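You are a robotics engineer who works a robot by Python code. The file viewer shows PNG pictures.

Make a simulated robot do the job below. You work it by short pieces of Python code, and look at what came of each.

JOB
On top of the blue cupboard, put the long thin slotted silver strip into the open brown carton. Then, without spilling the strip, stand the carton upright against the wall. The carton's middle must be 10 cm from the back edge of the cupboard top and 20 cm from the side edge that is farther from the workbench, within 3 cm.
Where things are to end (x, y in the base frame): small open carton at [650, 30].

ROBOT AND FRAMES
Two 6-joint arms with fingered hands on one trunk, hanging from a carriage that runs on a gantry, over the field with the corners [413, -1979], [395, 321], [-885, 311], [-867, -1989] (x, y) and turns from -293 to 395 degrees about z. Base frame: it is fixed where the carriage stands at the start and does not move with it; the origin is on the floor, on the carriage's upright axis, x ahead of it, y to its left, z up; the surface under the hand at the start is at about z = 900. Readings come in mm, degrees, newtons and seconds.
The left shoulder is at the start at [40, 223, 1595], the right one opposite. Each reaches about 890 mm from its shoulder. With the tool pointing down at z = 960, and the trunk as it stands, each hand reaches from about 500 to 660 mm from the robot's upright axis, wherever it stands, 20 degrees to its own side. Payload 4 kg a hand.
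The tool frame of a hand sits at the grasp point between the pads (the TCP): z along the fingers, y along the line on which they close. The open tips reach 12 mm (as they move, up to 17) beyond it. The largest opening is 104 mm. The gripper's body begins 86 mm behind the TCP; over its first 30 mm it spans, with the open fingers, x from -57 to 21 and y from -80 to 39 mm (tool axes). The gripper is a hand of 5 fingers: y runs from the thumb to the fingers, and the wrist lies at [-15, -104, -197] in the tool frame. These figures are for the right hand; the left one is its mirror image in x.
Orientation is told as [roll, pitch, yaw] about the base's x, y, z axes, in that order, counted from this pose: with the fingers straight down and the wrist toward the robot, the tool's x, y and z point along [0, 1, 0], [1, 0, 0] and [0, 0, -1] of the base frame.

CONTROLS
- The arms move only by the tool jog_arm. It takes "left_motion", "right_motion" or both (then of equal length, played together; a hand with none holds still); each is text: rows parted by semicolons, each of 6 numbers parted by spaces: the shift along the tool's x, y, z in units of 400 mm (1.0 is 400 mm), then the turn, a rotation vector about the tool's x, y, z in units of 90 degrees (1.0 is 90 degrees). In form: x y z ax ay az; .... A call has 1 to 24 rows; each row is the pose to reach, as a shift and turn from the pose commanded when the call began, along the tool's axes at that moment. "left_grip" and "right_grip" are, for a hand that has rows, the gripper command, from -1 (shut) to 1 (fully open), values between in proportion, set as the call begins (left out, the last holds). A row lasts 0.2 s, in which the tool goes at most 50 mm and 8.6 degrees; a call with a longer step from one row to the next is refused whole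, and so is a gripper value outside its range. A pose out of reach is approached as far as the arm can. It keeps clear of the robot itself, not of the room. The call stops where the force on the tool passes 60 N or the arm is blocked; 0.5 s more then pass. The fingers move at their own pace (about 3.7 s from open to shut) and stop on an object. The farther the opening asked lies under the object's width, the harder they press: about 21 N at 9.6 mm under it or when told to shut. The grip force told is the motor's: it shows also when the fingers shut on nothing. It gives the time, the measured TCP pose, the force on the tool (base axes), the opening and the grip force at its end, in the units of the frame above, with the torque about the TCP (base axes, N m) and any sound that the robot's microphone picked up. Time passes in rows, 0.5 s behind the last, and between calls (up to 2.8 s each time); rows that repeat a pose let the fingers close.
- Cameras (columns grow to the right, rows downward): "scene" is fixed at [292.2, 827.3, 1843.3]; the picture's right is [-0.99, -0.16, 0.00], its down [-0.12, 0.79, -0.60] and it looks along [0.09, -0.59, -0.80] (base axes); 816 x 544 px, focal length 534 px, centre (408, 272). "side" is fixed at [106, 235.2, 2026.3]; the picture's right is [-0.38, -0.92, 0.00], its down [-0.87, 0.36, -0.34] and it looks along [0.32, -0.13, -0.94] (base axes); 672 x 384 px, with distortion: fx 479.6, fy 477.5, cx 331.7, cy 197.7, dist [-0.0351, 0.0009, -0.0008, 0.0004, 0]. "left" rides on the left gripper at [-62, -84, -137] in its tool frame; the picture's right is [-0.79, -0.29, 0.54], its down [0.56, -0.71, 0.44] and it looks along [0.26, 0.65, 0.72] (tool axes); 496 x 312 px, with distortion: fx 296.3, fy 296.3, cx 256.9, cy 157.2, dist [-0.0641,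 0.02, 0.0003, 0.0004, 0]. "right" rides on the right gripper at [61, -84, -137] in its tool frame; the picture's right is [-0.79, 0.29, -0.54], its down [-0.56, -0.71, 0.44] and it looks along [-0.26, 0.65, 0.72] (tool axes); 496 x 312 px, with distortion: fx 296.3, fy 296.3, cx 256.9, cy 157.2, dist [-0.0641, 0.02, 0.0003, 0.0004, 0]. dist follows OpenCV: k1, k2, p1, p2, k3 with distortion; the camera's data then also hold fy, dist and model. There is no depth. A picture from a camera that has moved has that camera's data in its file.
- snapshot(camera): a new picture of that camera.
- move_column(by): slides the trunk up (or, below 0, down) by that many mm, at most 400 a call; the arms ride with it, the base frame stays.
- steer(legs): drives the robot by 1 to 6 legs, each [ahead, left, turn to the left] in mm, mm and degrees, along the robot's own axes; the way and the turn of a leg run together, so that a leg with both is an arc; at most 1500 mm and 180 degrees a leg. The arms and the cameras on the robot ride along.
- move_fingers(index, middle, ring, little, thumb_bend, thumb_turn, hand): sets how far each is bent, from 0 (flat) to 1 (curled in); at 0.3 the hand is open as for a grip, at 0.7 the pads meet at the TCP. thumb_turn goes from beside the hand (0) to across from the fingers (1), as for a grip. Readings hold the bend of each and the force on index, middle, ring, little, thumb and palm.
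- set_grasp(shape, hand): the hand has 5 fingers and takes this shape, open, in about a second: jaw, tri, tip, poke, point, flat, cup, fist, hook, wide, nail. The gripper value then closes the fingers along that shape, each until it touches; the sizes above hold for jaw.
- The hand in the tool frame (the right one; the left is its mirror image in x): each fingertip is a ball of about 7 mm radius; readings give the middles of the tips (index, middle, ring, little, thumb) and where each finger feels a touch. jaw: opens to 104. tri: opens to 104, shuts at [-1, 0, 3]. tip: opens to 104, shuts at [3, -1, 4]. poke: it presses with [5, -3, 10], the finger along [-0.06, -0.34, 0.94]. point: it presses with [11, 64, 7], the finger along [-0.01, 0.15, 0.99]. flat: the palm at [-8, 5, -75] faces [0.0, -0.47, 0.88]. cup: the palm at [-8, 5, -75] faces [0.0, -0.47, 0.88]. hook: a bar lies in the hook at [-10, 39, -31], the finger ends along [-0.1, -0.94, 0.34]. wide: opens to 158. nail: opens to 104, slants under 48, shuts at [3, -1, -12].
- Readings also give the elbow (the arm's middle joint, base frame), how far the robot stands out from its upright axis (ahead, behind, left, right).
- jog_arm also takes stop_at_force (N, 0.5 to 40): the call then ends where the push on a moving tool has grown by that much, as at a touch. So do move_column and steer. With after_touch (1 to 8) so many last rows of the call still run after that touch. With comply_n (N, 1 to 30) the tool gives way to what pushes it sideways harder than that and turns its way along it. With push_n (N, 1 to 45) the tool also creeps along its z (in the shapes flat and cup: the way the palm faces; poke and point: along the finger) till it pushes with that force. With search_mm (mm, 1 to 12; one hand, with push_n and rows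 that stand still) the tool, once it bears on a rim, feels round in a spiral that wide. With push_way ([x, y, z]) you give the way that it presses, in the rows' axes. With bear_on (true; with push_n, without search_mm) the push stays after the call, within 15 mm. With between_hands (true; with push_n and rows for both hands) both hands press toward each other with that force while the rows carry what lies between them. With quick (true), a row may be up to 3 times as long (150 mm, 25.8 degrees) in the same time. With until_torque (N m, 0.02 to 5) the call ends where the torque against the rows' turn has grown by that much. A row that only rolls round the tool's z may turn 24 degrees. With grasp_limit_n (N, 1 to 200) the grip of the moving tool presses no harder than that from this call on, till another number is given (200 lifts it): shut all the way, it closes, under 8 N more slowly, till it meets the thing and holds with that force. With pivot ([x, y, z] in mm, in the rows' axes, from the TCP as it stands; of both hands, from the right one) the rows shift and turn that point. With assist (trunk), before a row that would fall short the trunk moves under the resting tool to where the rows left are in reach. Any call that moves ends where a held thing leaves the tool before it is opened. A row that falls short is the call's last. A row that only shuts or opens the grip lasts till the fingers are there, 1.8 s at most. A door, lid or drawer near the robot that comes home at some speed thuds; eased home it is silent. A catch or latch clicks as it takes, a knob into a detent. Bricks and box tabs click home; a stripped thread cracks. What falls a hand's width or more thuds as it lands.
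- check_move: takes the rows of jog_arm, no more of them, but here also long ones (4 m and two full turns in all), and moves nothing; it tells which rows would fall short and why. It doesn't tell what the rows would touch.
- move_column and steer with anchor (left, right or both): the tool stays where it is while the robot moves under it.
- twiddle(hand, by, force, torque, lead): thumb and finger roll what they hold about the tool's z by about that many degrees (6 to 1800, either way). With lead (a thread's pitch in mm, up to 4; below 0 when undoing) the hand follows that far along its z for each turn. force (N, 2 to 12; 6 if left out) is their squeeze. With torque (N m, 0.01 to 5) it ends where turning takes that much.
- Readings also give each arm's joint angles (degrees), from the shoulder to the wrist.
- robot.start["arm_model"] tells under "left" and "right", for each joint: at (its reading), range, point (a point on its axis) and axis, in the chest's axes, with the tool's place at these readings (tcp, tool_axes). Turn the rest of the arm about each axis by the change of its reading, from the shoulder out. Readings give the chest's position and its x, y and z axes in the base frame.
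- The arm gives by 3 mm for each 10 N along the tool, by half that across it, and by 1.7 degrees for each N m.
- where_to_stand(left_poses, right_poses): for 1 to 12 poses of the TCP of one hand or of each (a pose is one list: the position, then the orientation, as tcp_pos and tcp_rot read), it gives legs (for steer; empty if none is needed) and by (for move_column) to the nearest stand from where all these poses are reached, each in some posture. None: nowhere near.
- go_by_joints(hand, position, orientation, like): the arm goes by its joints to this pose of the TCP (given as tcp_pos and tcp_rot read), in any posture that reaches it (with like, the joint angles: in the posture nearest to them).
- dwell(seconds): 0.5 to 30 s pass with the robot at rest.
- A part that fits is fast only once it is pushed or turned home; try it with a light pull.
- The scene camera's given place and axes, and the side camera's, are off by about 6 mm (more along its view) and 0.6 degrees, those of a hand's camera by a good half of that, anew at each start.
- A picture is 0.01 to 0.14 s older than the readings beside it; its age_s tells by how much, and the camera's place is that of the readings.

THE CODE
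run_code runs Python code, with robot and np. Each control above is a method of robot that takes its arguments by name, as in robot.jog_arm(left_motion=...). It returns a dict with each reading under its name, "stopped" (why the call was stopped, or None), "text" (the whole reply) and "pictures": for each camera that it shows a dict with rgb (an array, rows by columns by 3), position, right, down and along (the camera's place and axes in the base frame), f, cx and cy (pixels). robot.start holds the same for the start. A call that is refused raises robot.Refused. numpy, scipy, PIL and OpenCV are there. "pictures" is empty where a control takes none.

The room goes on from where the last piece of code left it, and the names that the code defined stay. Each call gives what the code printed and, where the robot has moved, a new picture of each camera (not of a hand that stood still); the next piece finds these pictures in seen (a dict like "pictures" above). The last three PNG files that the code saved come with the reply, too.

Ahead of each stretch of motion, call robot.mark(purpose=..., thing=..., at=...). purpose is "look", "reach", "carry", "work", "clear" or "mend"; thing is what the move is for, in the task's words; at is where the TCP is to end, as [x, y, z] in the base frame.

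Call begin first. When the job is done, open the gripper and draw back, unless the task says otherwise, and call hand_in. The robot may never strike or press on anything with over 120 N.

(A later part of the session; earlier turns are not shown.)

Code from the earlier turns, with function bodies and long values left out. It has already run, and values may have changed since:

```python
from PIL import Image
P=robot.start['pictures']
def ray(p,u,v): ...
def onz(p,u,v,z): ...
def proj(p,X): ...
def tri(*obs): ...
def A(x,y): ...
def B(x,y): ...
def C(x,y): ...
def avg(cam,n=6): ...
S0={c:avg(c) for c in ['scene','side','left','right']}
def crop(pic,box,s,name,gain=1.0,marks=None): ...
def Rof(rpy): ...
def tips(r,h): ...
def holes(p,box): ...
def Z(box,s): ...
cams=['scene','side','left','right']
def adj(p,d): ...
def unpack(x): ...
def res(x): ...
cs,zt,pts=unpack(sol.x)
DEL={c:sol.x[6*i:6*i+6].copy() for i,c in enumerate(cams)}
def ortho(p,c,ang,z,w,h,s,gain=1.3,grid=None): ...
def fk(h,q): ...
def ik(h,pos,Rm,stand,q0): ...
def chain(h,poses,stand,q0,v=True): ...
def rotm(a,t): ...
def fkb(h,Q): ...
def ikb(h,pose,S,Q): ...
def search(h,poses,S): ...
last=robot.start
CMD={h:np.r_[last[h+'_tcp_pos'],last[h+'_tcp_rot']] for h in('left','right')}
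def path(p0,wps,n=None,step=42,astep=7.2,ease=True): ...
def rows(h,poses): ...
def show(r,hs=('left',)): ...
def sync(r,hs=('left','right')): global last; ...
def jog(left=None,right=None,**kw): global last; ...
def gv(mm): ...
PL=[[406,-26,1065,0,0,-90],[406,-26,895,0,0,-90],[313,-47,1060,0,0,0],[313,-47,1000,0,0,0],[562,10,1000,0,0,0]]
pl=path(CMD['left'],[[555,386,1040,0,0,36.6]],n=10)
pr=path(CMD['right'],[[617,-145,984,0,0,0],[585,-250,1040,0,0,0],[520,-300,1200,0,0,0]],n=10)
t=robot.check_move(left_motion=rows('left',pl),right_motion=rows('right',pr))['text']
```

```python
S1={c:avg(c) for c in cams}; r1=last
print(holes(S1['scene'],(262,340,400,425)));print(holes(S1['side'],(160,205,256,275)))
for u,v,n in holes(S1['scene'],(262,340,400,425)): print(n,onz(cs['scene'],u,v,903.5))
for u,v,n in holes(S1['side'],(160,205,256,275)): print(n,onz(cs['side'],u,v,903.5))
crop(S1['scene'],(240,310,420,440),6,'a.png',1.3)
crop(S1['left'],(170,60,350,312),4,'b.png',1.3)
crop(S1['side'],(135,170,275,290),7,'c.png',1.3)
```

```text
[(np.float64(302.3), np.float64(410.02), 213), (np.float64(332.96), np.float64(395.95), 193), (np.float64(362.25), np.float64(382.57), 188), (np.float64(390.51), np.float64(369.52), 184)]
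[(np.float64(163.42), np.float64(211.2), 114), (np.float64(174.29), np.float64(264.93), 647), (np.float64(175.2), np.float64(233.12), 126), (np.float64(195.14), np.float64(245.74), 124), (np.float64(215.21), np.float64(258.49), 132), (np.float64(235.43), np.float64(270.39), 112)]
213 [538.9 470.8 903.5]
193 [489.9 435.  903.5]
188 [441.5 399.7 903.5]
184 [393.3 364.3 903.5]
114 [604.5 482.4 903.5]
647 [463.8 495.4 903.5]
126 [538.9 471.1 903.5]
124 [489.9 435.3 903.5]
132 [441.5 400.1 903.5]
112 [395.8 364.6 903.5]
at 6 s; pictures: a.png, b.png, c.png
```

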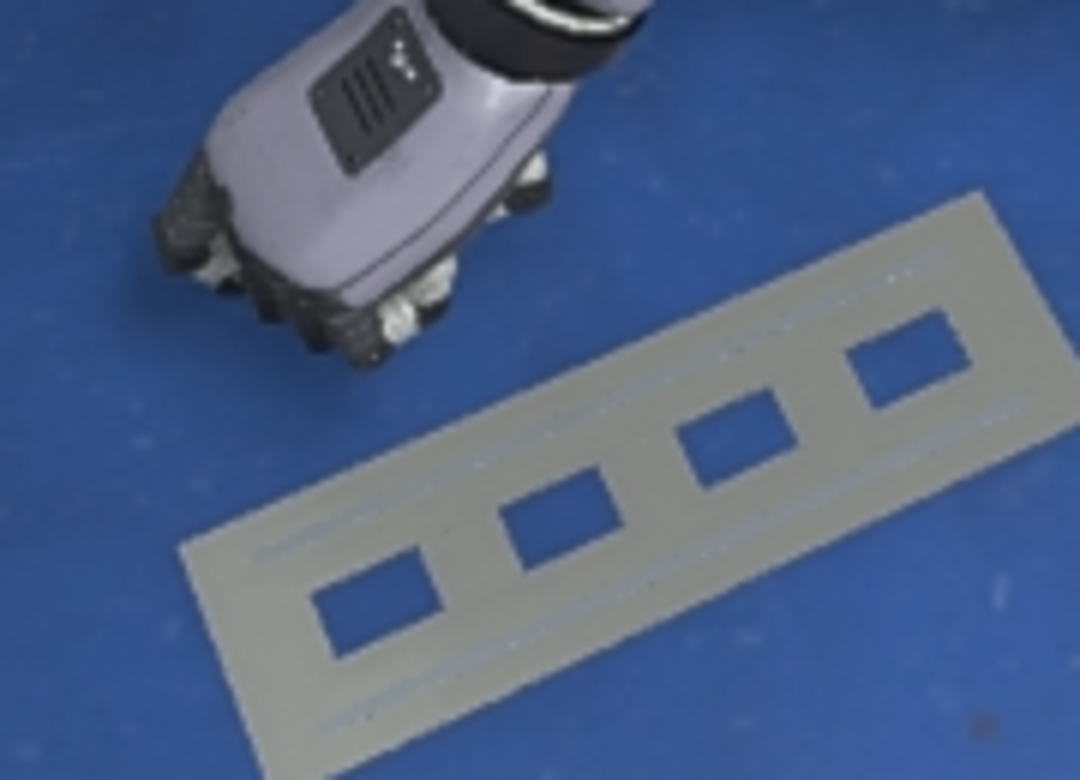

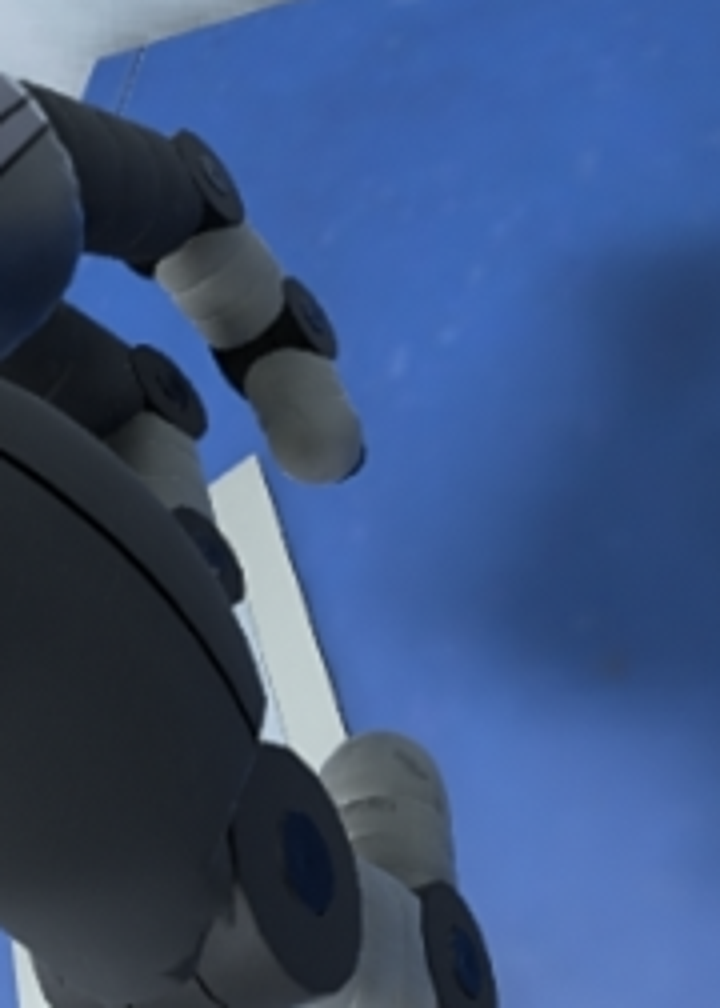

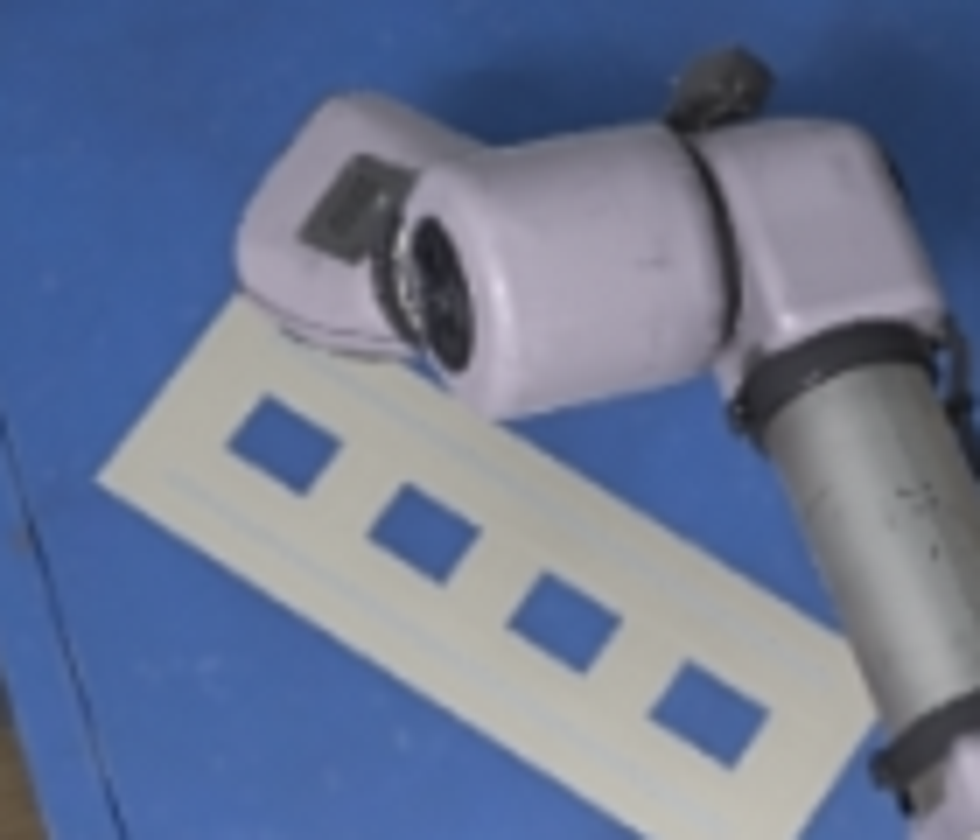

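```python
p=avg('scene',3);H=np.array([onz(cs['scene'],u,v,903.5) for u,v,n in holes(p,(262,340,410,430))]);print(H)
SC=H.mean(0);SA=np.degrees(np.arctan2(*(H[0]-H[-1])[[1,0]]));print(SC,SA)
yaw=SA+8
mid=np.array([-3.8,-0.95,0])
tp=SC-Rof([0,0,yaw])@mid;print(tp)
pl=path(CMD['left'],[[tp[0]+25,tp[1]-10,938,0,0,yaw-2],[tp[0],tp[1],911,0,0,yaw]],n=5)
t=robot.check_move(left_motion=rows('left',np.vstack([pl,[tp[0],tp[1],888,0,0,yaw],[tp[0],tp[1],1070,0,0,yaw]])))['text'];print(t)
if 'every row' in t and len(H)==4:
    robot.mark(purpose='reach',thing='long thin slotted silver strip',at=[float(tp[0]),float(tp[1]),896])
    r=jog(left=pl);show(r)
    S2={c:avg(c,4) for c in ['left','scene','side']}
    crop(S2['left'],(180,100,380,312),5,'a.png',1.2)
```

```text
[[538.9 470.7 903.5]
 [489.9 435.  903.5]
 [441.5 399.7 903.5]
 [392.9 364.2 903.5]]
[465.8 417.4 903.5] 36.112861502465364
[463.8 420.8 903.5]
every row is in reach
left fingertips at the last pose, as now bent (base frame): [[487.0, 434.0, 1081.0], [453.0, 426.0, 1116.0], [440.0, 435.0, 1125.0], [427.0, 445.0, 1130.0], [443.0, 402.0, 1082.0]]
t 7.0 stopped None chest [0.1, 0.5, 1510.7] [4.5, 0.2, 0.0] []
{'tcp_pos': [462.7, 423.6, 909.4], 'tcp_rot': [-0.3, 0.1, 44.2], 'force': [-0.1, 0.0, 0.1], 'moment': [0.01, 0.01, 0.03], 'opening': 38.5, 'finger_force': 0.0, 'shape': 'nail', 'bend': [0.65, 0.93, 0.95, 0.96, 0.43, 1.0], 'finger forces': [0.1, 0.0, 0.1, 0.0, 0.0, 0.0], 'fingertips': [[-8.1, 25.8, -11.9], [9.9, -3.8, -47.1], [25.5, -8.0, -55.8], [42.1, -10.2, -60.4], [0.5, -27.7, -13.6]], 'joint angles': [1.3, 10.8, 0.0, 75.6, -19.1, -51.7, 55.1], 'elbow': [76.1, 288.6, 1172.4]}
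at 7 s; pictures: scene, left, side, a.png
```

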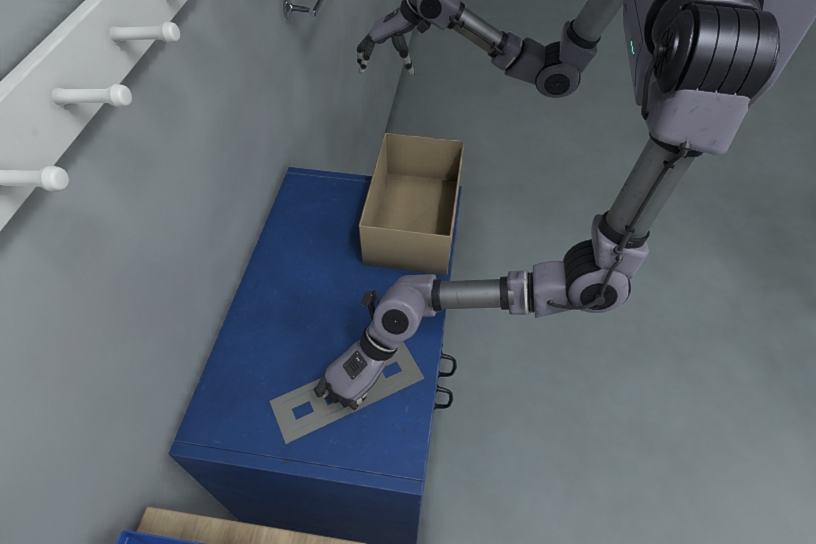

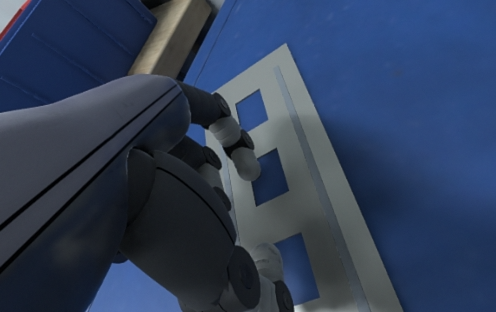

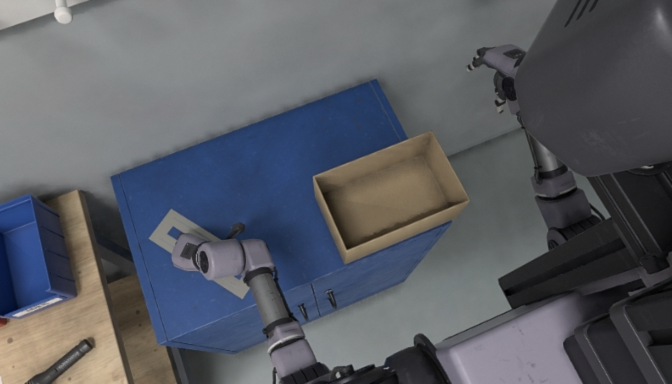

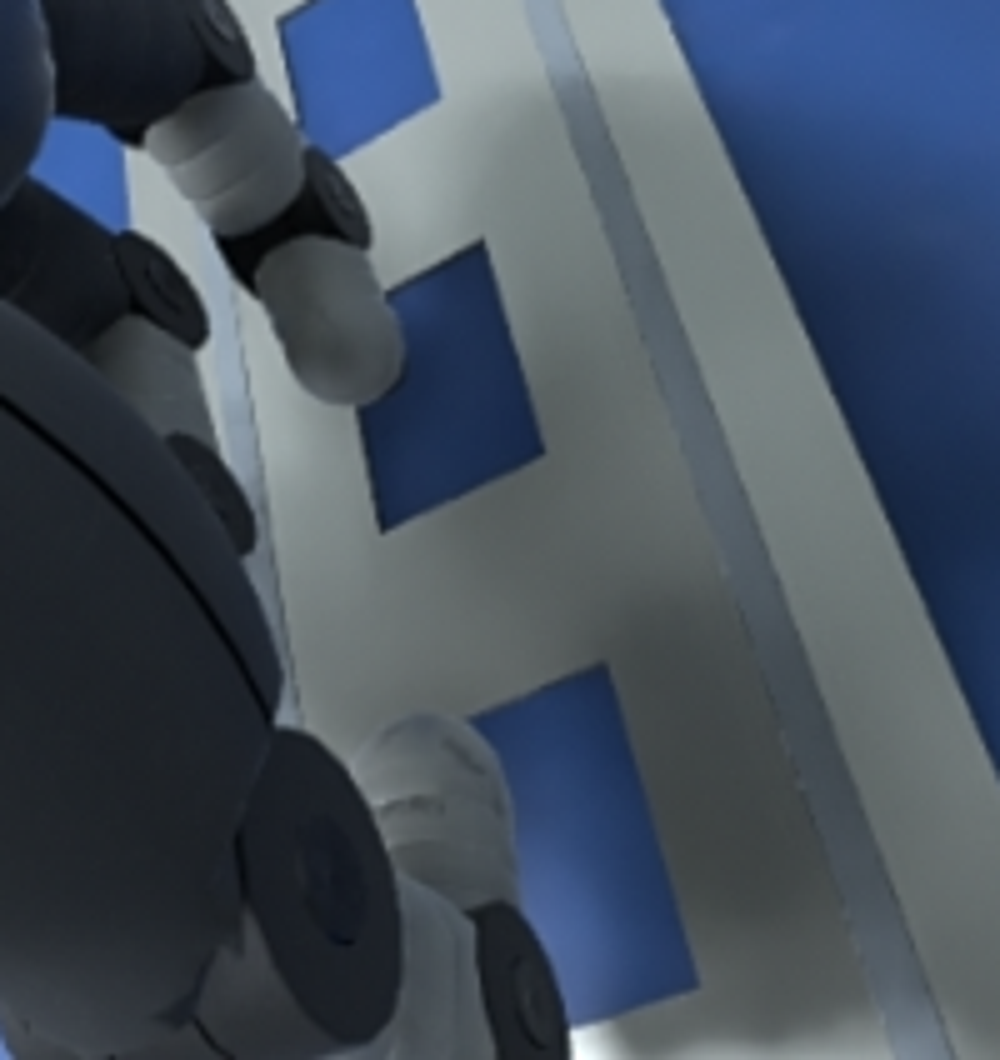

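```python
def handadj(p,h):
    F=lambda q:np.c_[q['right'],q['down'],q['along']]
    M=F(p)@F(P[h]).T
    return adj(p,np.r_[M@DEL[h][:3],M@DEL[h][3:]])
rs=robot.snapshot(camera='left');print([k for k in rs]);print(rs['text'][:400])
z5=Z((180,100),5)
cor=[(485,240),(546,453),(382,535),(607,661),(698,988),(441,98),(277,18)]
u=np.array([np.cos(np.radians(SA)),np.sin(np.radians(SA)),0]);v=np.array([-u[1],u[0],0])
for p in (S2['left'],handadj(S2['left'],'left')):
    print(p['position'])
    for z in (901,903.5):
        X=np.array([onz(p,*z5(*c),z) for c in cor])-SC
        print(z,np.c_[X@u,X@v].round(1).tolist())
Tt=tips(last,'left')[[0,4]];print(Tt,(Tt-SC)@u,(Tt-SC)@v)
pa=handadj(S2['left'],'left')
Td=Tt.copy();Td[:,2]=901
crop(S2['left'],(180,100,380,312),5,'a.png',1.2,proj(pa,np.vstack([Tt,Td])))
```

```text
['stopped', 'text', 'taken', 'pictures']
taken
[ 444.   320.5 1045.4]
901 [[46.0, -12.4], [12.7, -12.5], [12.3, 11.2], [-14.0, -12.7], [-47.7, -12.6], [73.2, -11.9], [108.7, 11.7]]
903.5 [[43.9, -13.3], [11.2, -13.4], [10.8, 9.8], [-15.1, -13.6], [-48.2, -13.5], [70.6, -12.8], [105.5, 10.4]]
[ 442.9  322.1 1044. ]
901 [[44.7, -11.0], [11.7, -11.0], [11.3, 12.4], [-14.7, -11.2], [-48.1, -11.1], [71.5, -10.5], [106.6, 12.9]]
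903.5 [[42.6, -11.9], [10.2, -11.9], [9.8, 11.1], [-15.8, -12.1], [-48.5, -12.0], [69.0, -11.4], [103.5, 11.5]]
[[486.8 435.8 921.3]
 [442.5 404.7 923. ]] [ 27.8 -26.3] [2.5 3.5]
at 7 s; pictures: a.png
```

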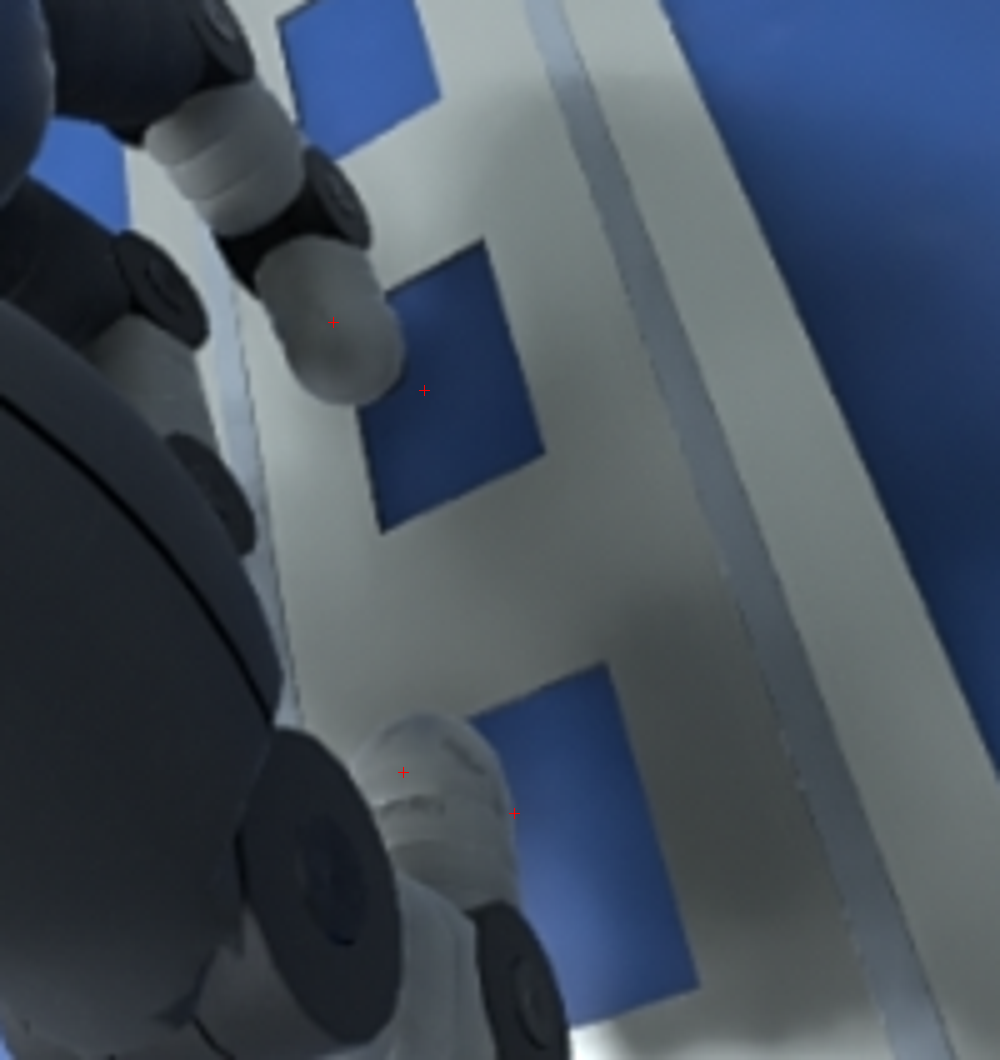

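```python
c=CMD['left'].copy(); c[:3]+=-2*v-1.5*u; c[2]-=10.5
r=jog(left=[(CMD['left']+c)/2,c]);show(r)
r=jog(left=[c]*5,push_n=3);show(r);print(r['text'])
S3={'left':avg('left',3)}
crop(S3['left'],(180,100,380,312),5,'a.png',1.4)
```

```text
t 7.7 stopped None chest [-0.0, 0.5, 1510.7] [4.5, 0.2, 0.0] []
{'tcp_pos': [463.7, 417.4, 898.2], 'tcp_rot': [-0.3, 0.2, 44.2], 'force': [-1.0, -0.2, 1.3], 'moment': [0.02, -0.01, 0.03], 'opening': 38.5, 'finger_force': 0.1, 'shape': 'nail', 'bend': [0.65, 0.93, 0.95, 0.96, 0.43, 1.0], 'finger forces': [0.0, 0.0, 0.0, 0.0, 0.1, 0.0], 'fingertips': [[-8.1, 25.8, -11.9], [9.9, -3.8, -47.1], [25.5, -8.0, -55.8], [42.1, -10.2, -60.4], [0.5, -27.7, -13.6]], 'joint angles': [1.9, 9.9, 0.0, 72.9, -20.7, -49.8, 56.2], 'elbow': [79.8, 282.5, 1174.5]}
t 8.9 stopped None chest [-0.0, 0.6, 1510.7] [4.5, 0.2, 0.0] []
{'tcp_pos': [463.3, 419.1, 896.6], 'tcp_rot': [-0.3, -0.1, 44.1], 'force': [-1.4, -0.7, 2.8], 'mean force': [-0.35, 0.13, 1.92], 'moment': [0.02, -0.05, -0.02], 'opening': 39.2, 'finger_force': 0.1, 'shape': 'nail', 'bend': [0.66, 0.93, 0.95, 0.96, 0.43, 1.0], 'finger forces': [2.4, 0.0, 0.0, 0.1, 0.5, 0.0], 'fingertips': [[-7.7, 24.5, -11.5], [9.9, -3.8, -47.1], [25.5, -8.0, -55.8], [42.1, -10.2, -60.4], [0.5, -27.7, -13.6]], 'touch': [[-12.3, 21.4, -5.1], None, None, None, [-5.9, -22.8, -5.1]], 'joint angles': [2.1, 9.9, 0.0, 72.3, -20.9, -49.3, 56.4], 'elbow': [79.8, 282.5, 1174.5]}
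time: 8.9
left_tcp_pos: [463.3, 419.1, 896.6]
left_tcp_rot: [-0.3, -0.1, 44.1]
left_force: [-1.4, -0.7, 2.8]
left_mean force: [-0.35, 0.13, 1.92]
left_moment: [0.02, -0.05, -0.02]
left_opening: 39.2
left_finger_force: 0.1
left_shape: nail
left_bend: [0.66, 0.93, 0.95, 0.96, 0.43, 1.0]
left_finger forces: [2.4, 0.0, 0.0, 0.1, 0.5, 0.0]
left_fingertips: [[-7.7, 24.5, -11.5], [9.9, -3.8, -47.1], [25.5, -8.0, -55.8], [42.1, -10.2, -60.4], [0.5, -27.7, -13.6]]
left_touch: [[-12.3, 21.4, -5.1], -, -, -, [-5.9, -22.8, -5.1]]
left_joint angles: [2.1, 9.9, 0.0, 72.3, -20.9, -49.3, 56.4]
left_elbow: [79.8, 282.5, 1174.5]
right_tcp_pos: [518.5, -300.2, 1116.7]
right_tcp_rot: [0.2, 0.0, 0.0]
right_force: [-0.4, 0.1, 0.3]
right_mean force: [-0.17, 0.05, 0.06]
right_moment: [0.0, 0.0, -0.02]
right_opening: 103.9
right_finger_force: 0.1
right_shape: jaw
right_bend: [0.3, 0.3, 0.3, 0.3, 0.3, 0.98]
right_finger forces: [0.0, 0.1, 0.1, 0.1, 0.0, 0.0]
right_fingertips: [[10.8, 57.8, 3.9], [-8.7, 59.3, 3.9], [-31.5, 58.9, 0.1], [-55.3, 54.8, -17.2], [0.5, -58.5, 2.4]]
right_joint angles: [10.5, 6.6, 0.0, 110.4, 6.0, -83.7, 2.2]
right_elbow: [131.2, -262.9, 1179.2]
left joints allow a turn about the tool's z of: [120.0, -90.0]
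trunk travel left (down, up): [-683.0, 117.0]
robot x, y, heading: [4.5, 0.2, 0.0]
stands out: [595.0, 94.0, 480.0, 363.0]
chest position: [-0.0, 0.6, 1510.7]
chest axes: [[1.0, 0.0, 0.0001], [0.0, 1.0, 0.0001], [-0.0001, -0.0001, 1.0]]
at 9 s; pictures: scene, left, side, a.png
```

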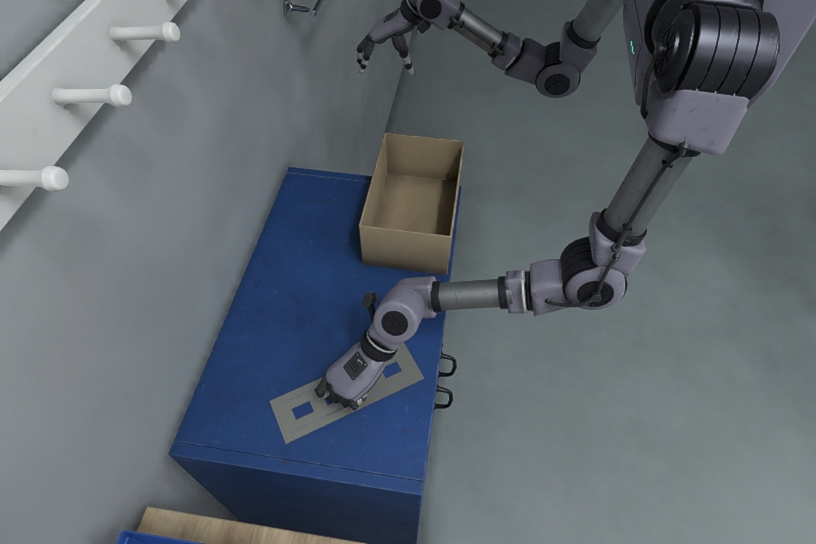

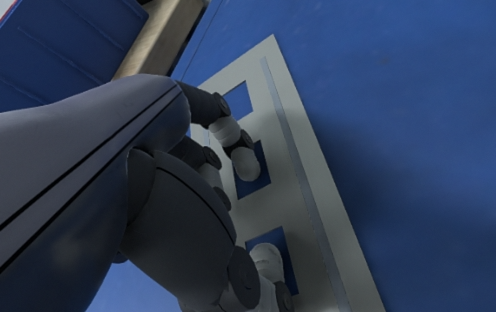

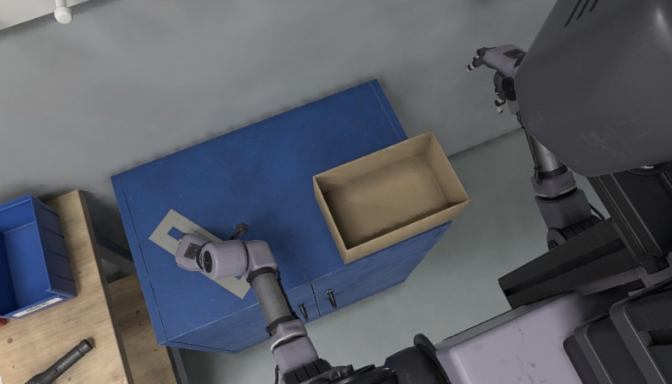

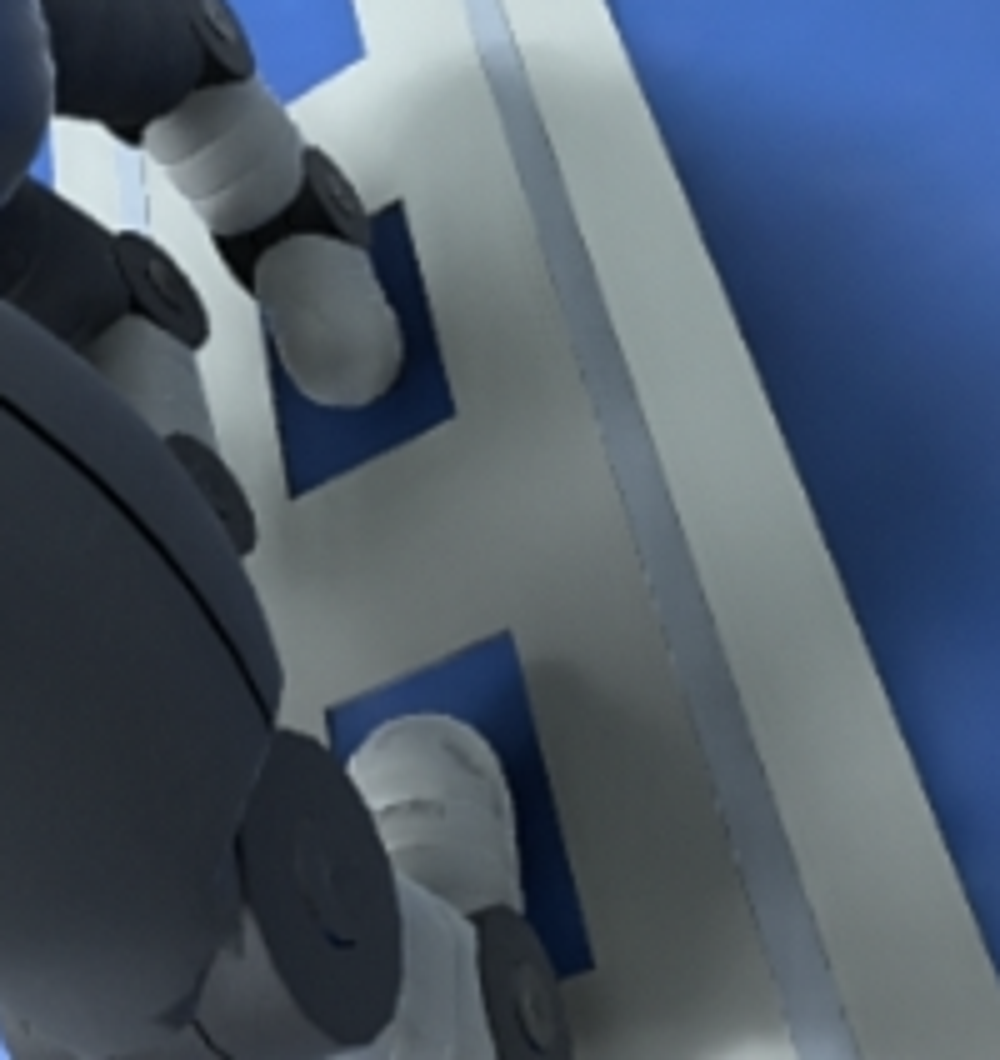

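```python
c=CMD['left'].copy()
r=jog(left=[c]*9,push_n=3,left_grip=-1,grasp_limit_n=6);show(r)
S3={'left':avg('left',3)}
crop(S3['left'],(180,100,380,312),5,'a.png',1.4)
```

```text
t 13.1 stopped None chest [0.1, 0.6, 1510.7] [4.5, 0.2, 0.0] []
{'tcp_pos': [463.1, 418.9, 896.5], 'tcp_rot': [-0.3, 0.0, 44.1], 'force': [-1.3, -1.1, 2.9], 'mean force': [-0.11, -0.19, 2.73], 'moment': [-0.04, -0.03, -0.03], 'opening': 0.0, 'finger_force': 6.1, 'shape': 'nail', 'bend': [0.76, 1.0, 1.0, 1.0, 0.55, 1.0], 'finger forces': [0.0, 0.1, 0.0, 0.0, 0.0, 0.0], 'fingertips': [[-5.6, 1.6, -12.7], [10.5, -2.1, -59.7], [27.0, -3.5, -66.0], [43.0, -6.0, -70.4], [-0.8, -8.0, -13.8]], 'joint angles': [2.1, 9.9, 0.0, 72.3, -20.8, -49.4, 56.4], 'elbow': [83.0, 281.6, 1171.5]}
at 13 s; pictures: scene, left, side, a.png
```

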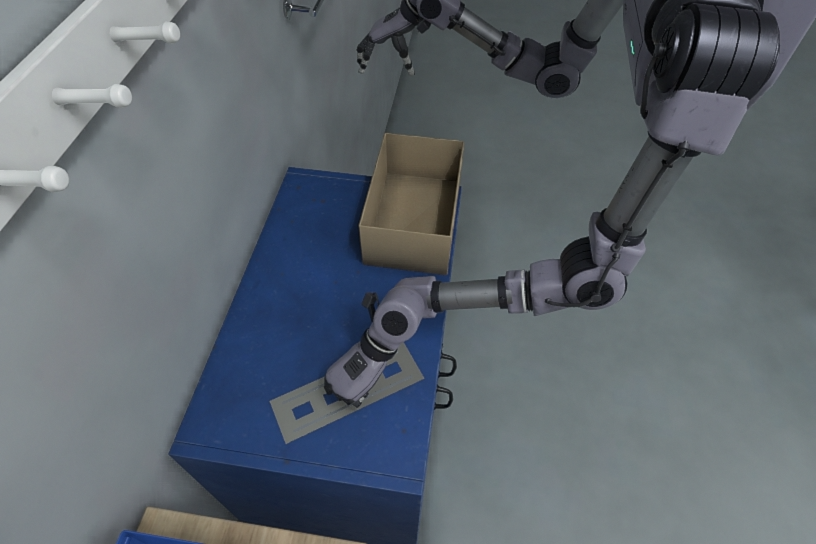

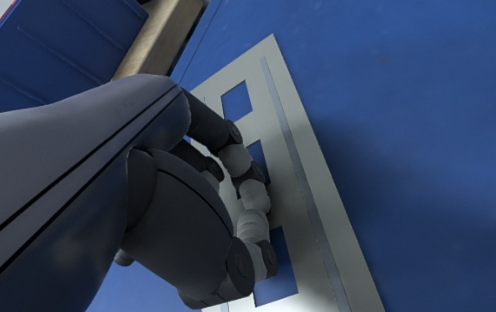

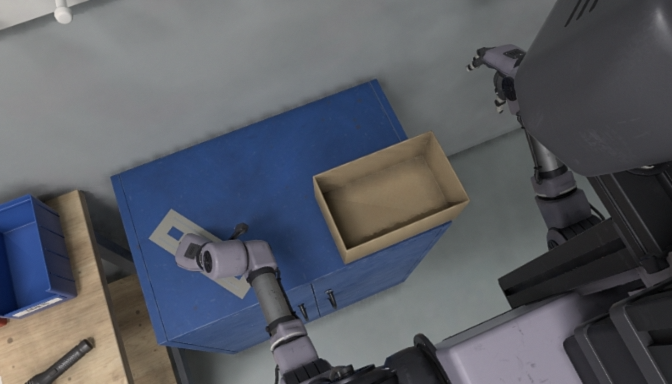

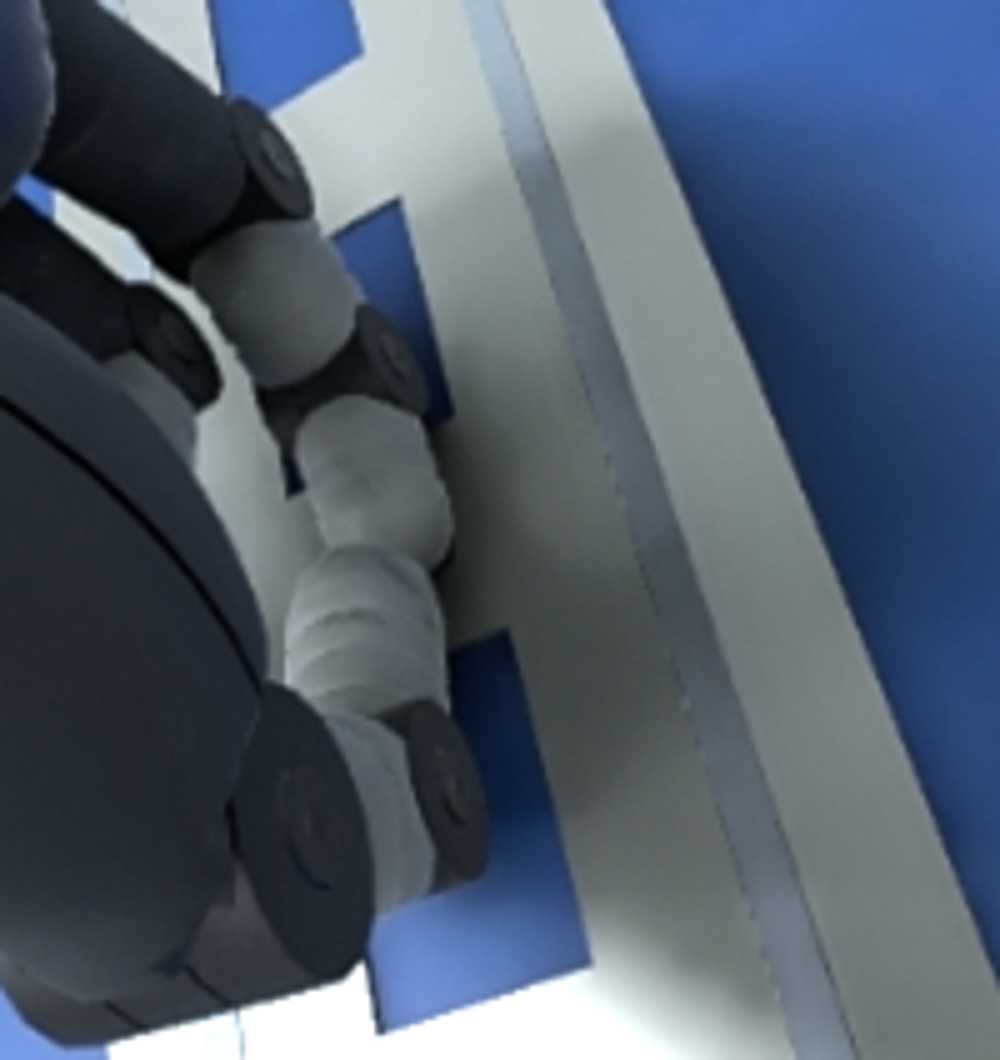

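```python
S3={c:avg(c,5) for c in ['scene','side']}
crop(S3['scene'],(400,260,500,510),4,'a.png',1.6)
crop(S3['side'],(140,240,380,370),4.5,'b.png',1.6)
sc,sd=cs['scene'],cs['side']
print('handles',tri((sc,455,359),(sd,330,291)),tri((sc,452,393),(sd,301,304)))
print('bench corner',tri((sc,146,507),(sd,78,190)))
for z in (850,):print(onz(sd,129,383,z),onz(sc,366,543,z))
print('back right',tri((sc,289,167),(sd,377,78)))
Image.fromarray(np.vstack([ortho(adj(S3[c],DEL[c]),(305,300),-90,901,600,100,1.8,gain=1.8,grid=10) for c in['scene','side']]+[ortho(adj(S0[c],DEL[c]),(305,300),-90,901,600,100,1.8,gain=1.8,grid=10) for c in['scene','side']])).save('c.png')
G=np.array([[x,y,hd,z] for x in range(-350,51,50) for y in range(-250,151,50) for hd in range(-50,11,10) for z in (1310,1360,1410,1460,1510)],float)
def search(h,poses,S):
    ms=[]
    for p in poses:
        Q,m=ikb(h,p,S,np.tile([10,10,70,0,-70 if p[4]>-30 else 40,0.],(len(S),1)));ms.append(np.minimum(m,(Q[:,1]+5)*2))
    return np.array(ms).T
Mc=search('left',[[390,-40,1125,0,10,0],[390,-40,970,0,20,0],[313,-47,1060,0,0,0],[313,-47,1000,0,0,0],[562,10,1000,0,0,0]],G)
for i in np.argsort(-Mc.min(1))[:8]:print('carton',G[i],Mc[i])
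for yw in (-54,-30,0):
    d=np.array([np.cos(np.radians(yw)),np.sin(np.radians(yw))])*60
    Mg=search('left',[[283-d[0],310-d[1],915,0,-72,yw],[283,310,900,0,-72,yw]],G);MM=np.c_[Mg,Mc]
    for i in np.argsort(-MM.min(1))[:6]:print(yw,G[i],MM[i])
    for i in np.where((G[:,:3]==0).all(1))[0]:print('  here',G[i],Mg[i])
```

```text
handles (array([285.6, 169.6, 631.6]), [20.0, 20.0]) (array([283.3, 260.6, 628.1]), [20.2, 20.2])
bench corner (array([750.1, 672.7, 894.2]), [1.4, 1.4])
[253.1 685.4 850. ] [383.1 660.5 850. ]
back right (array([ 756.8, -166.3,  894.2]), [0.7, 0.7])
carton [-300.  -50.  -50. 1510.] [28.  41.3 30.7 41.  37.1]
carton [-300. -100.  -50. 1510.] [33.8 44.7 27.4 38.1 40. ]
carton [-250. -250.  -30. 1510.] [32.4 42.1 26.7 37.  33.3]
carton [-250. -200.  -30. 1510.] [24.5 39.6 27.7 37.8 36.3]
carton [-250.  -50.  -50. 1510.] [26.  38.3 24.1 34.5 60.3]
carton [-300. -150.  -40. 1460.] [25.2 35.2 23.7 32.8 40.5]
carton [-250. -150.  -40. 1510.] [29.5 40.1 23.7 34.2 52.7]
carton [-300.  -50.  -50. 1460.] [24.2 34.  23.2 32.3 51.9]
-54 [-300.  150.  -50. 1410.] [19.7 21.   9.9 27.   8.   8.1 29. ]
-54 [-350.  100.  -50. 1360.] [18.5 20.5  7.2 23.  13.7 22.6 10.1]
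-54 [-300.  150.  -50. 1360.] [23.2 32.6  4.  19.1  7.9  8.  40.4]
-54 [-300.   50.  -40. 1360.] [16.3 19.8  3.7 18.5  3.3  3.7 41.6]
-54 [-350.  100.  -50. 1310.] [18.8 28.9  2.1 15.7  6.8 15.1 27.1]
-54 [-250.  100.  -50. 1410.] [ 9.5 14.2  1.2 18.8  4.6  5.1 45.5]
  here [   0.    0.    0. 1310.] [26.4 31.3]
  here [   0.    0.    0. 1360.] [17.8 22.6]
  here [   0.    0.    0. 1410.] [ 6.6 11.9]
  here [   0.    0.    0. 1460.] [-99. -99.]
  here [   0.    0.    0. 1510.] [-99. -99.]
-30 [-300.  -50.  -50. 1360.] [19.8 23.9 24.  22.4 10.1 17.8 47.2]
-30 [-300.  150.  -50. 1410.] [25.4 35.3  9.9 27.   8.   8.1 29. ]
-30 [-300.    0.  -40. 1410.] [27.7 23.   7.5 24.4 19.5 18.5 40.9]
-30 [-350.  100.  -50. 1360.] [18.1 29.1  7.2 23.  13.7 22.6 10.1]
-30 [-300.  100.  -50. 1410.] [24.6 34.7  6.7 24.  18.1 19.4 42.9]
-30 [-350.  -50.  -40. 1360.] [29.4 14.2  6.6 22.  13.9 23.8 15.2]
  here [   0.    0.    0. 1310.] [15.2 25. ]
  here [   0.    0.    0. 1360.] [23.9 32.1]
  here [   0.    0.    0. 1410.] [29.4 33.1]
  here [   0.    0.    0. 1460.] [17.6 20.1]
  here [   0.    0.    0. 1510.] [-99. -99.]
0 [-350.  -50.  -50. 1410.] [24.2 36.9 19.2 30.2 25.2 32.8 33.8]
0 [-300.  -50.  -50. 1410.] [19.6 29.4 22.6 27.7 16.5 24.6 54.1]
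0 [-250.  -50.  -50. 1460.] [24.7 25.5 21.4 31.5 16.4 25.7 56.5]
0 [-300. -150.  -40. 1410.] [29.6 15.8 20.9 28.4 17.  25.1 52.2]
0 [-300.    0.  -50. 1460.] [30.7 32.2 14.7 31.4 24.5 35.1 47.5]
0 [-300.    0.  -40. 1460.] [38.  38.  14.6 32.9 18.7 17.7 24.9]
  here [   0.    0.    0. 1310.] [10.4 19.9]
  here [   0.    0.    0. 1360.] [16.9 22.4]
  here [   0.    0.    0. 1410.] [20.7 20.1]
  here [   0.    0.    0. 1460.] [18.9 18.5]
  here [   0.    0.    0. 1510.] [17.5 17.1]
at 13 s; pictures: a.png, b.png, c.png
```

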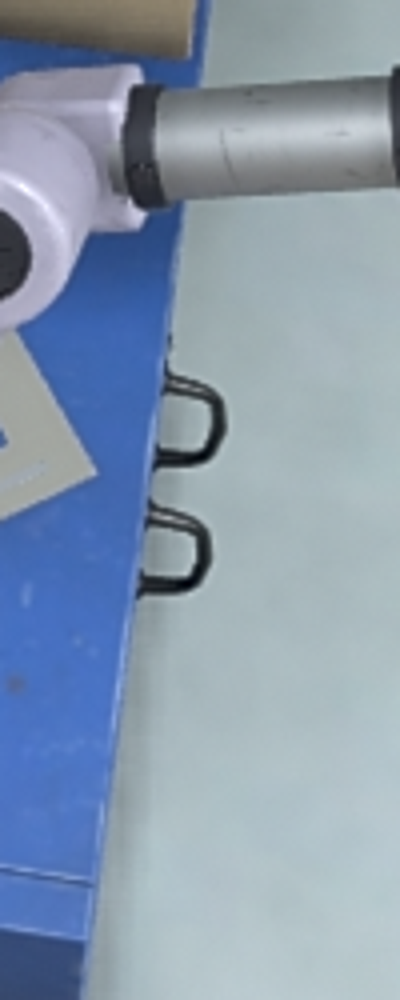

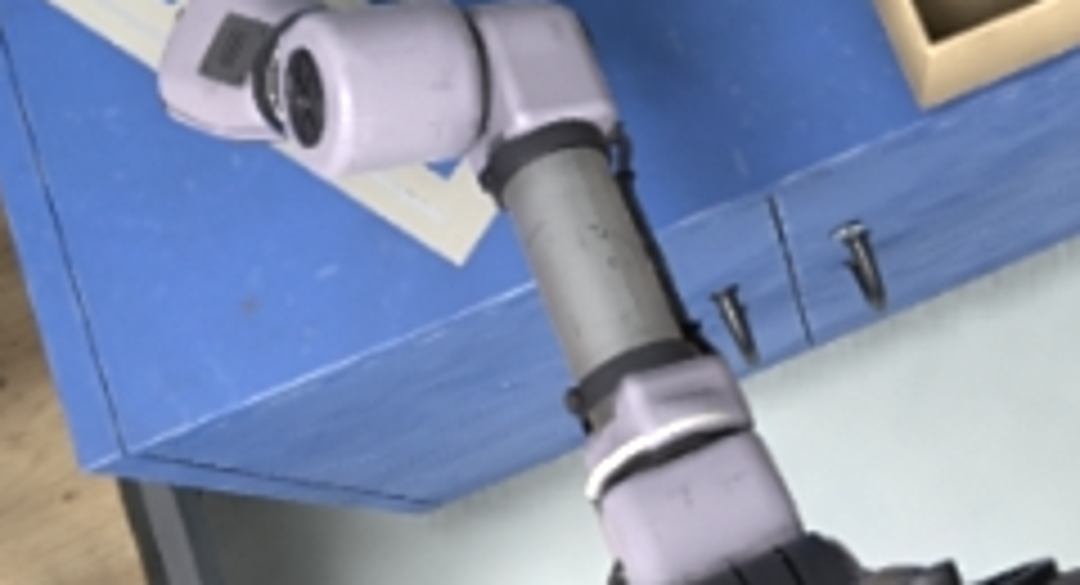

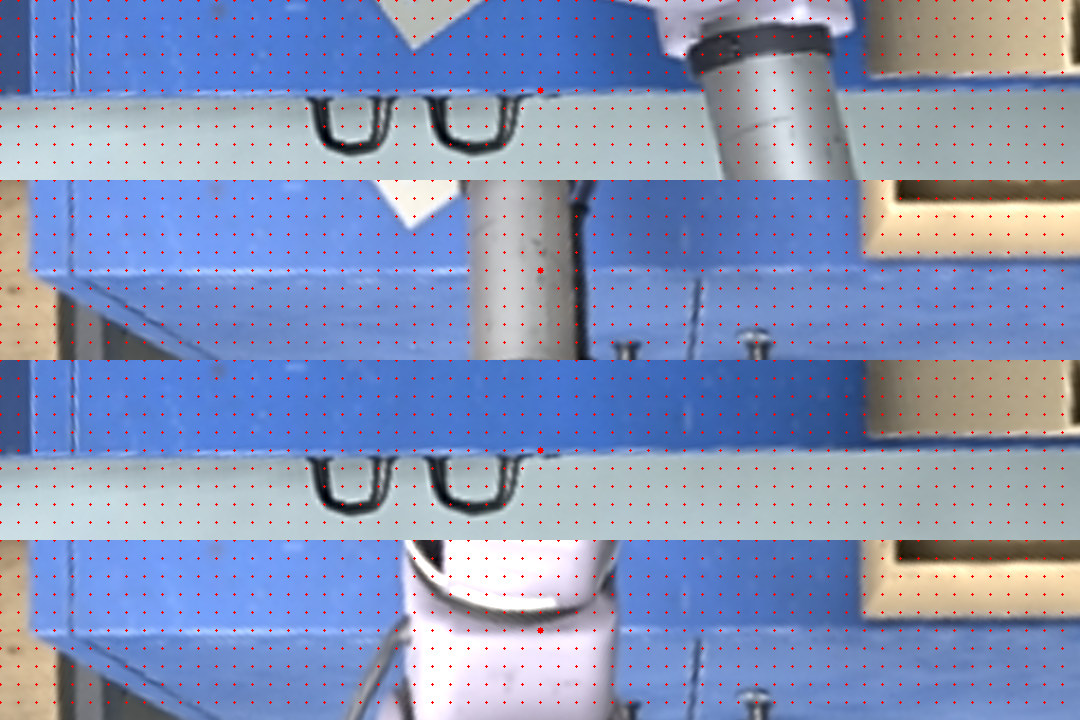

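```python
tp=SC+49*u
robot.mark(purpose='mend',thing='long thin slotted silver strip',at=[float(tp[0]),float(tp[1]),912])
c=CMD['left'].copy();c[2]+=12
r=jog(left=[c,[(c[0]+tp[0])/2,(c[1]+tp[1])/2,921,0,0,40],[tp[0],tp[1],925,0,0,SA]]);show(r)
r=robot.set_grasp(shape='jaw',hand='left');show(r)
A2=54.;u2=np.array([np.cos(np.radians(A2)),np.sin(np.radians(A2)),0]);e=np.array([323,325,0])+49*u2
dr=path([tp[0],tp[1],908,0,0,SA],[[e[0],e[1],908,0,0,A2]],n=16)
print(robot.check_move(left_motion=rows('left',dr))['text'])
c=np.array([tp[0],tp[1],915,0,0,SA])
r=jog(left=[c],left_grip=1,grasp_limit_n=200);show(r)
r=jog(left=[c]*5,push_n=7);show(r)
```

```text
t 14.2 stopped None chest [-0.0, 0.4, 1510.6] [4.5, 0.2, 0.0] []
{'tcp_pos': [505.7, 443.2, 925.2], 'tcp_rot': [0.1, 0.1, 36.2], 'force': [-0.2, 0.1, 0.5], 'moment': [0.03, -0.02, -0.03], 'opening': 0.0, 'finger_force': 3.5, 'shape': 'nail', 'bend': [0.76, 1.0, 1.0, 1.0, 0.55, 1.0], 'finger forces': [0.1, 0.0, 0.0, 0.1, 0.0, 0.0], 'fingertips': [[-5.6, 1.6, -12.7], [10.5, -2.1, -59.7], [27.0, -3.5, -66.0], [43.0, -6.0, -70.4], [0.5, -8.4, -12.6]], 'joint angles': [7.9, 13.9, 0.0, 70.6, -10.7, -49.2, 42.8], 'elbow': [119.5, 304.2, 1182.9]}
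t 15.1 stopped None chest [-0.0, 0.5, 1510.7] [4.5, 0.2, 0.0] []
{'tcp_pos': [505.6, 443.1, 925.1], 'tcp_rot': [0.0, 0.0, 36.3], 'force': [-0.5, 0.7, 0.0], 'moment': [0.01, 0.01, 0.03], 'opening': 93.1, 'finger_force': 0.1, 'shape': 'jaw', 'bend': [0.32, 0.36, 0.36, 0.4, 0.34, 0.98], 'finger forces': [0.1, 0.1, 0.0, 0.0, 0.0, 0.1], 'fingertips': [[-11.8, 56.2, 4.3], [10.0, 51.5, 3.7], [28.9, 50.8, 2.4], [53.3, 45.5, -14.3], [0.3, -57.9, 0.8]], 'joint angles': [7.8, 13.9, 0.0, 70.6, -10.8, -49.1, 43.0], 'elbow': [115.8, 306.6, 1183.0]}
every row is in reach
left fingertips at the last pose, as now bent (base frame): [[394.0, 403.0, 903.0], [375.0, 413.0, 903.0], [358.0, 426.0, 906.0], [338.0, 435.0, 922.0], [318.0, 317.0, 905.0]]
t 15.9 stopped None chest [-0.0, 0.6, 1510.7] [4.5, 0.2, 0.0] []
{'tcp_pos': [506.9, 444.3, 914.5], 'tcp_rot': [0.0, 0.0, 36.3], 'force': [-0.5, 0.1, -0.6], 'moment': [0.04, -0.01, -0.01], 'opening': 103.0, 'finger_force': 0.0, 'shape': 'jaw', 'bend': [0.32, 0.3, 0.3, 0.31, 0.3, 0.98], 'finger forces': [0.1, 0.0, 0.0, 0.1, 0.1, 0.0], 'fingertips': [[-9.8, 53.6, 4.1], [9.6, 59.1, 3.6], [30.9, 58.8, -0.7], [54.9, 53.8, -18.4], [-0.2, -58.9, 2.0]], 'joint angles': [8.5, 13.5, 0.0, 67.9, -11.6, -47.1, 43.5], 'elbow': [120.8, 303.9, 1181.3]}
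t 17.0 stopped None chest [0.1, 0.7, 1510.7] [4.5, 0.2, 0.0] []
{'tcp_pos': [506.9, 445.3, 912.3], 'tcp_rot': [0.2, -0.9, 36.3], 'force': [-1.0, -0.8, 6.5], 'mean force': [-1.04, -0.57, 5.01], 'moment': [0.24, -0.24, 0.02], 'opening': 102.6, 'finger_force': 0.1, 'shape': 'jaw', 'bend': [0.32, 0.3, 0.3, 0.31, 0.3, 0.98], 'finger forces': [0.3, 5.4, 0.1, 0.0, 0.1, 0.0], 'fingertips': [[-9.8, 53.6, 4.1], [9.6, 59.1, 3.6], [30.9, 58.8, -0.7], [54.9, 53.8, -18.4], [0.3, -59.7, 2.6]], 'touch': [None, [8.7, 61.7, 11.5], None, None, None], 'joint angles': [8.5, 13.2, 0.0, 66.8, -13.0, -45.6, 44.5], 'elbow': [122.1, 302.5, 1185.1]}
at 17 s; pictures: scene, left, side
```

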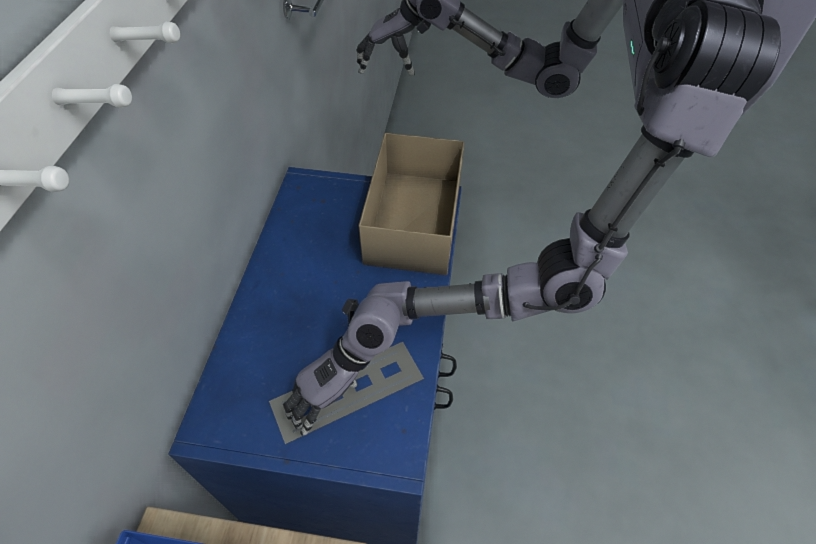

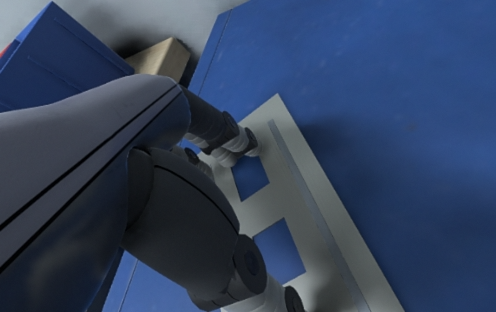

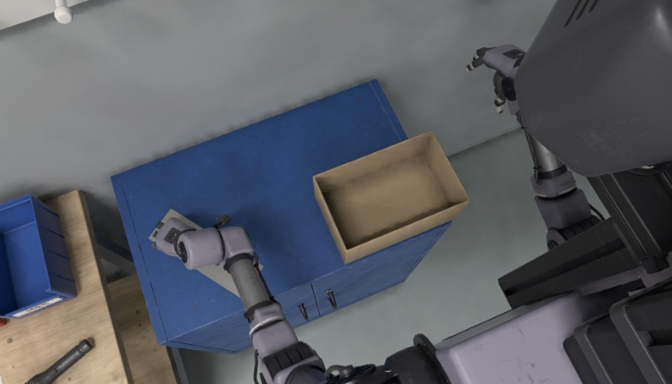

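```python
robot.mark(purpose='work',thing='long thin slotted silver strip',at=[float(e[0]),float(e[1]),912])
c=CMD['left'].copy();c[3:]=[0,0,SA];CMD['left']=c.copy()
c1_=c.copy();c1_[4]=-1.4;c1_[2]-=0.5
dr=path(c1_,[[e[0]+1,e[1],c1_[2],0,-1.4,A2]],n=16)
r=jog(left=np.vstack([c1_,c1_,dr]),push_n=7);show(r)
S4={c:avg(c,4) for c in ['left','scene','side']}
Image.fromarray(np.vstack([ortho(adj(S4[c],DEL[c]),(323,325),A2,902,340,160,2.5,grid=10) for c in['scene','side']]+[ortho(handadj(S4['left'],'left'),(323,325),A2,901,340,160,2.5,grid=10)])).save('a.png')
```

```text
t 21.1 stopped None chest [0.5, 0.8, 1510.7] [4.5, 0.2, 0.0] []
{'tcp_pos': [354.4, 363.9, 911.4], 'tcp_rot': [0.1, -1.8, 53.9], 'force': [1.9, 0.5, 7.5], 'moment': [0.16, -0.05, -0.05], 'opening': 103.9, 'finger_force': 0.1, 'shape': 'jaw', 'bend': [0.3, 0.3, 0.3, 0.3, 0.3, 0.98], 'finger forces': [0.0, 4.6, 0.0, 0.0, 2.4, 0.1], 'fingertips': [[-10.7, 58.9, 2.6], [9.6, 59.1, 3.6], [30.9, 58.8, -0.7], [54.9, 53.8, -18.4], [0.2, -58.8, 2.8]], 'touch': [None, [10.3, 60.8, 12.4], None, None, [0.5, -59.0, 8.2]], 'joint angles': [-15.9, 1.6, 0.0, 92.1, -35.4, -57.2, 69.2], 'elbow': [-24.6, 233.1, 1170.4]}
at 21 s; pictures: scene, left, side, a.png
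```

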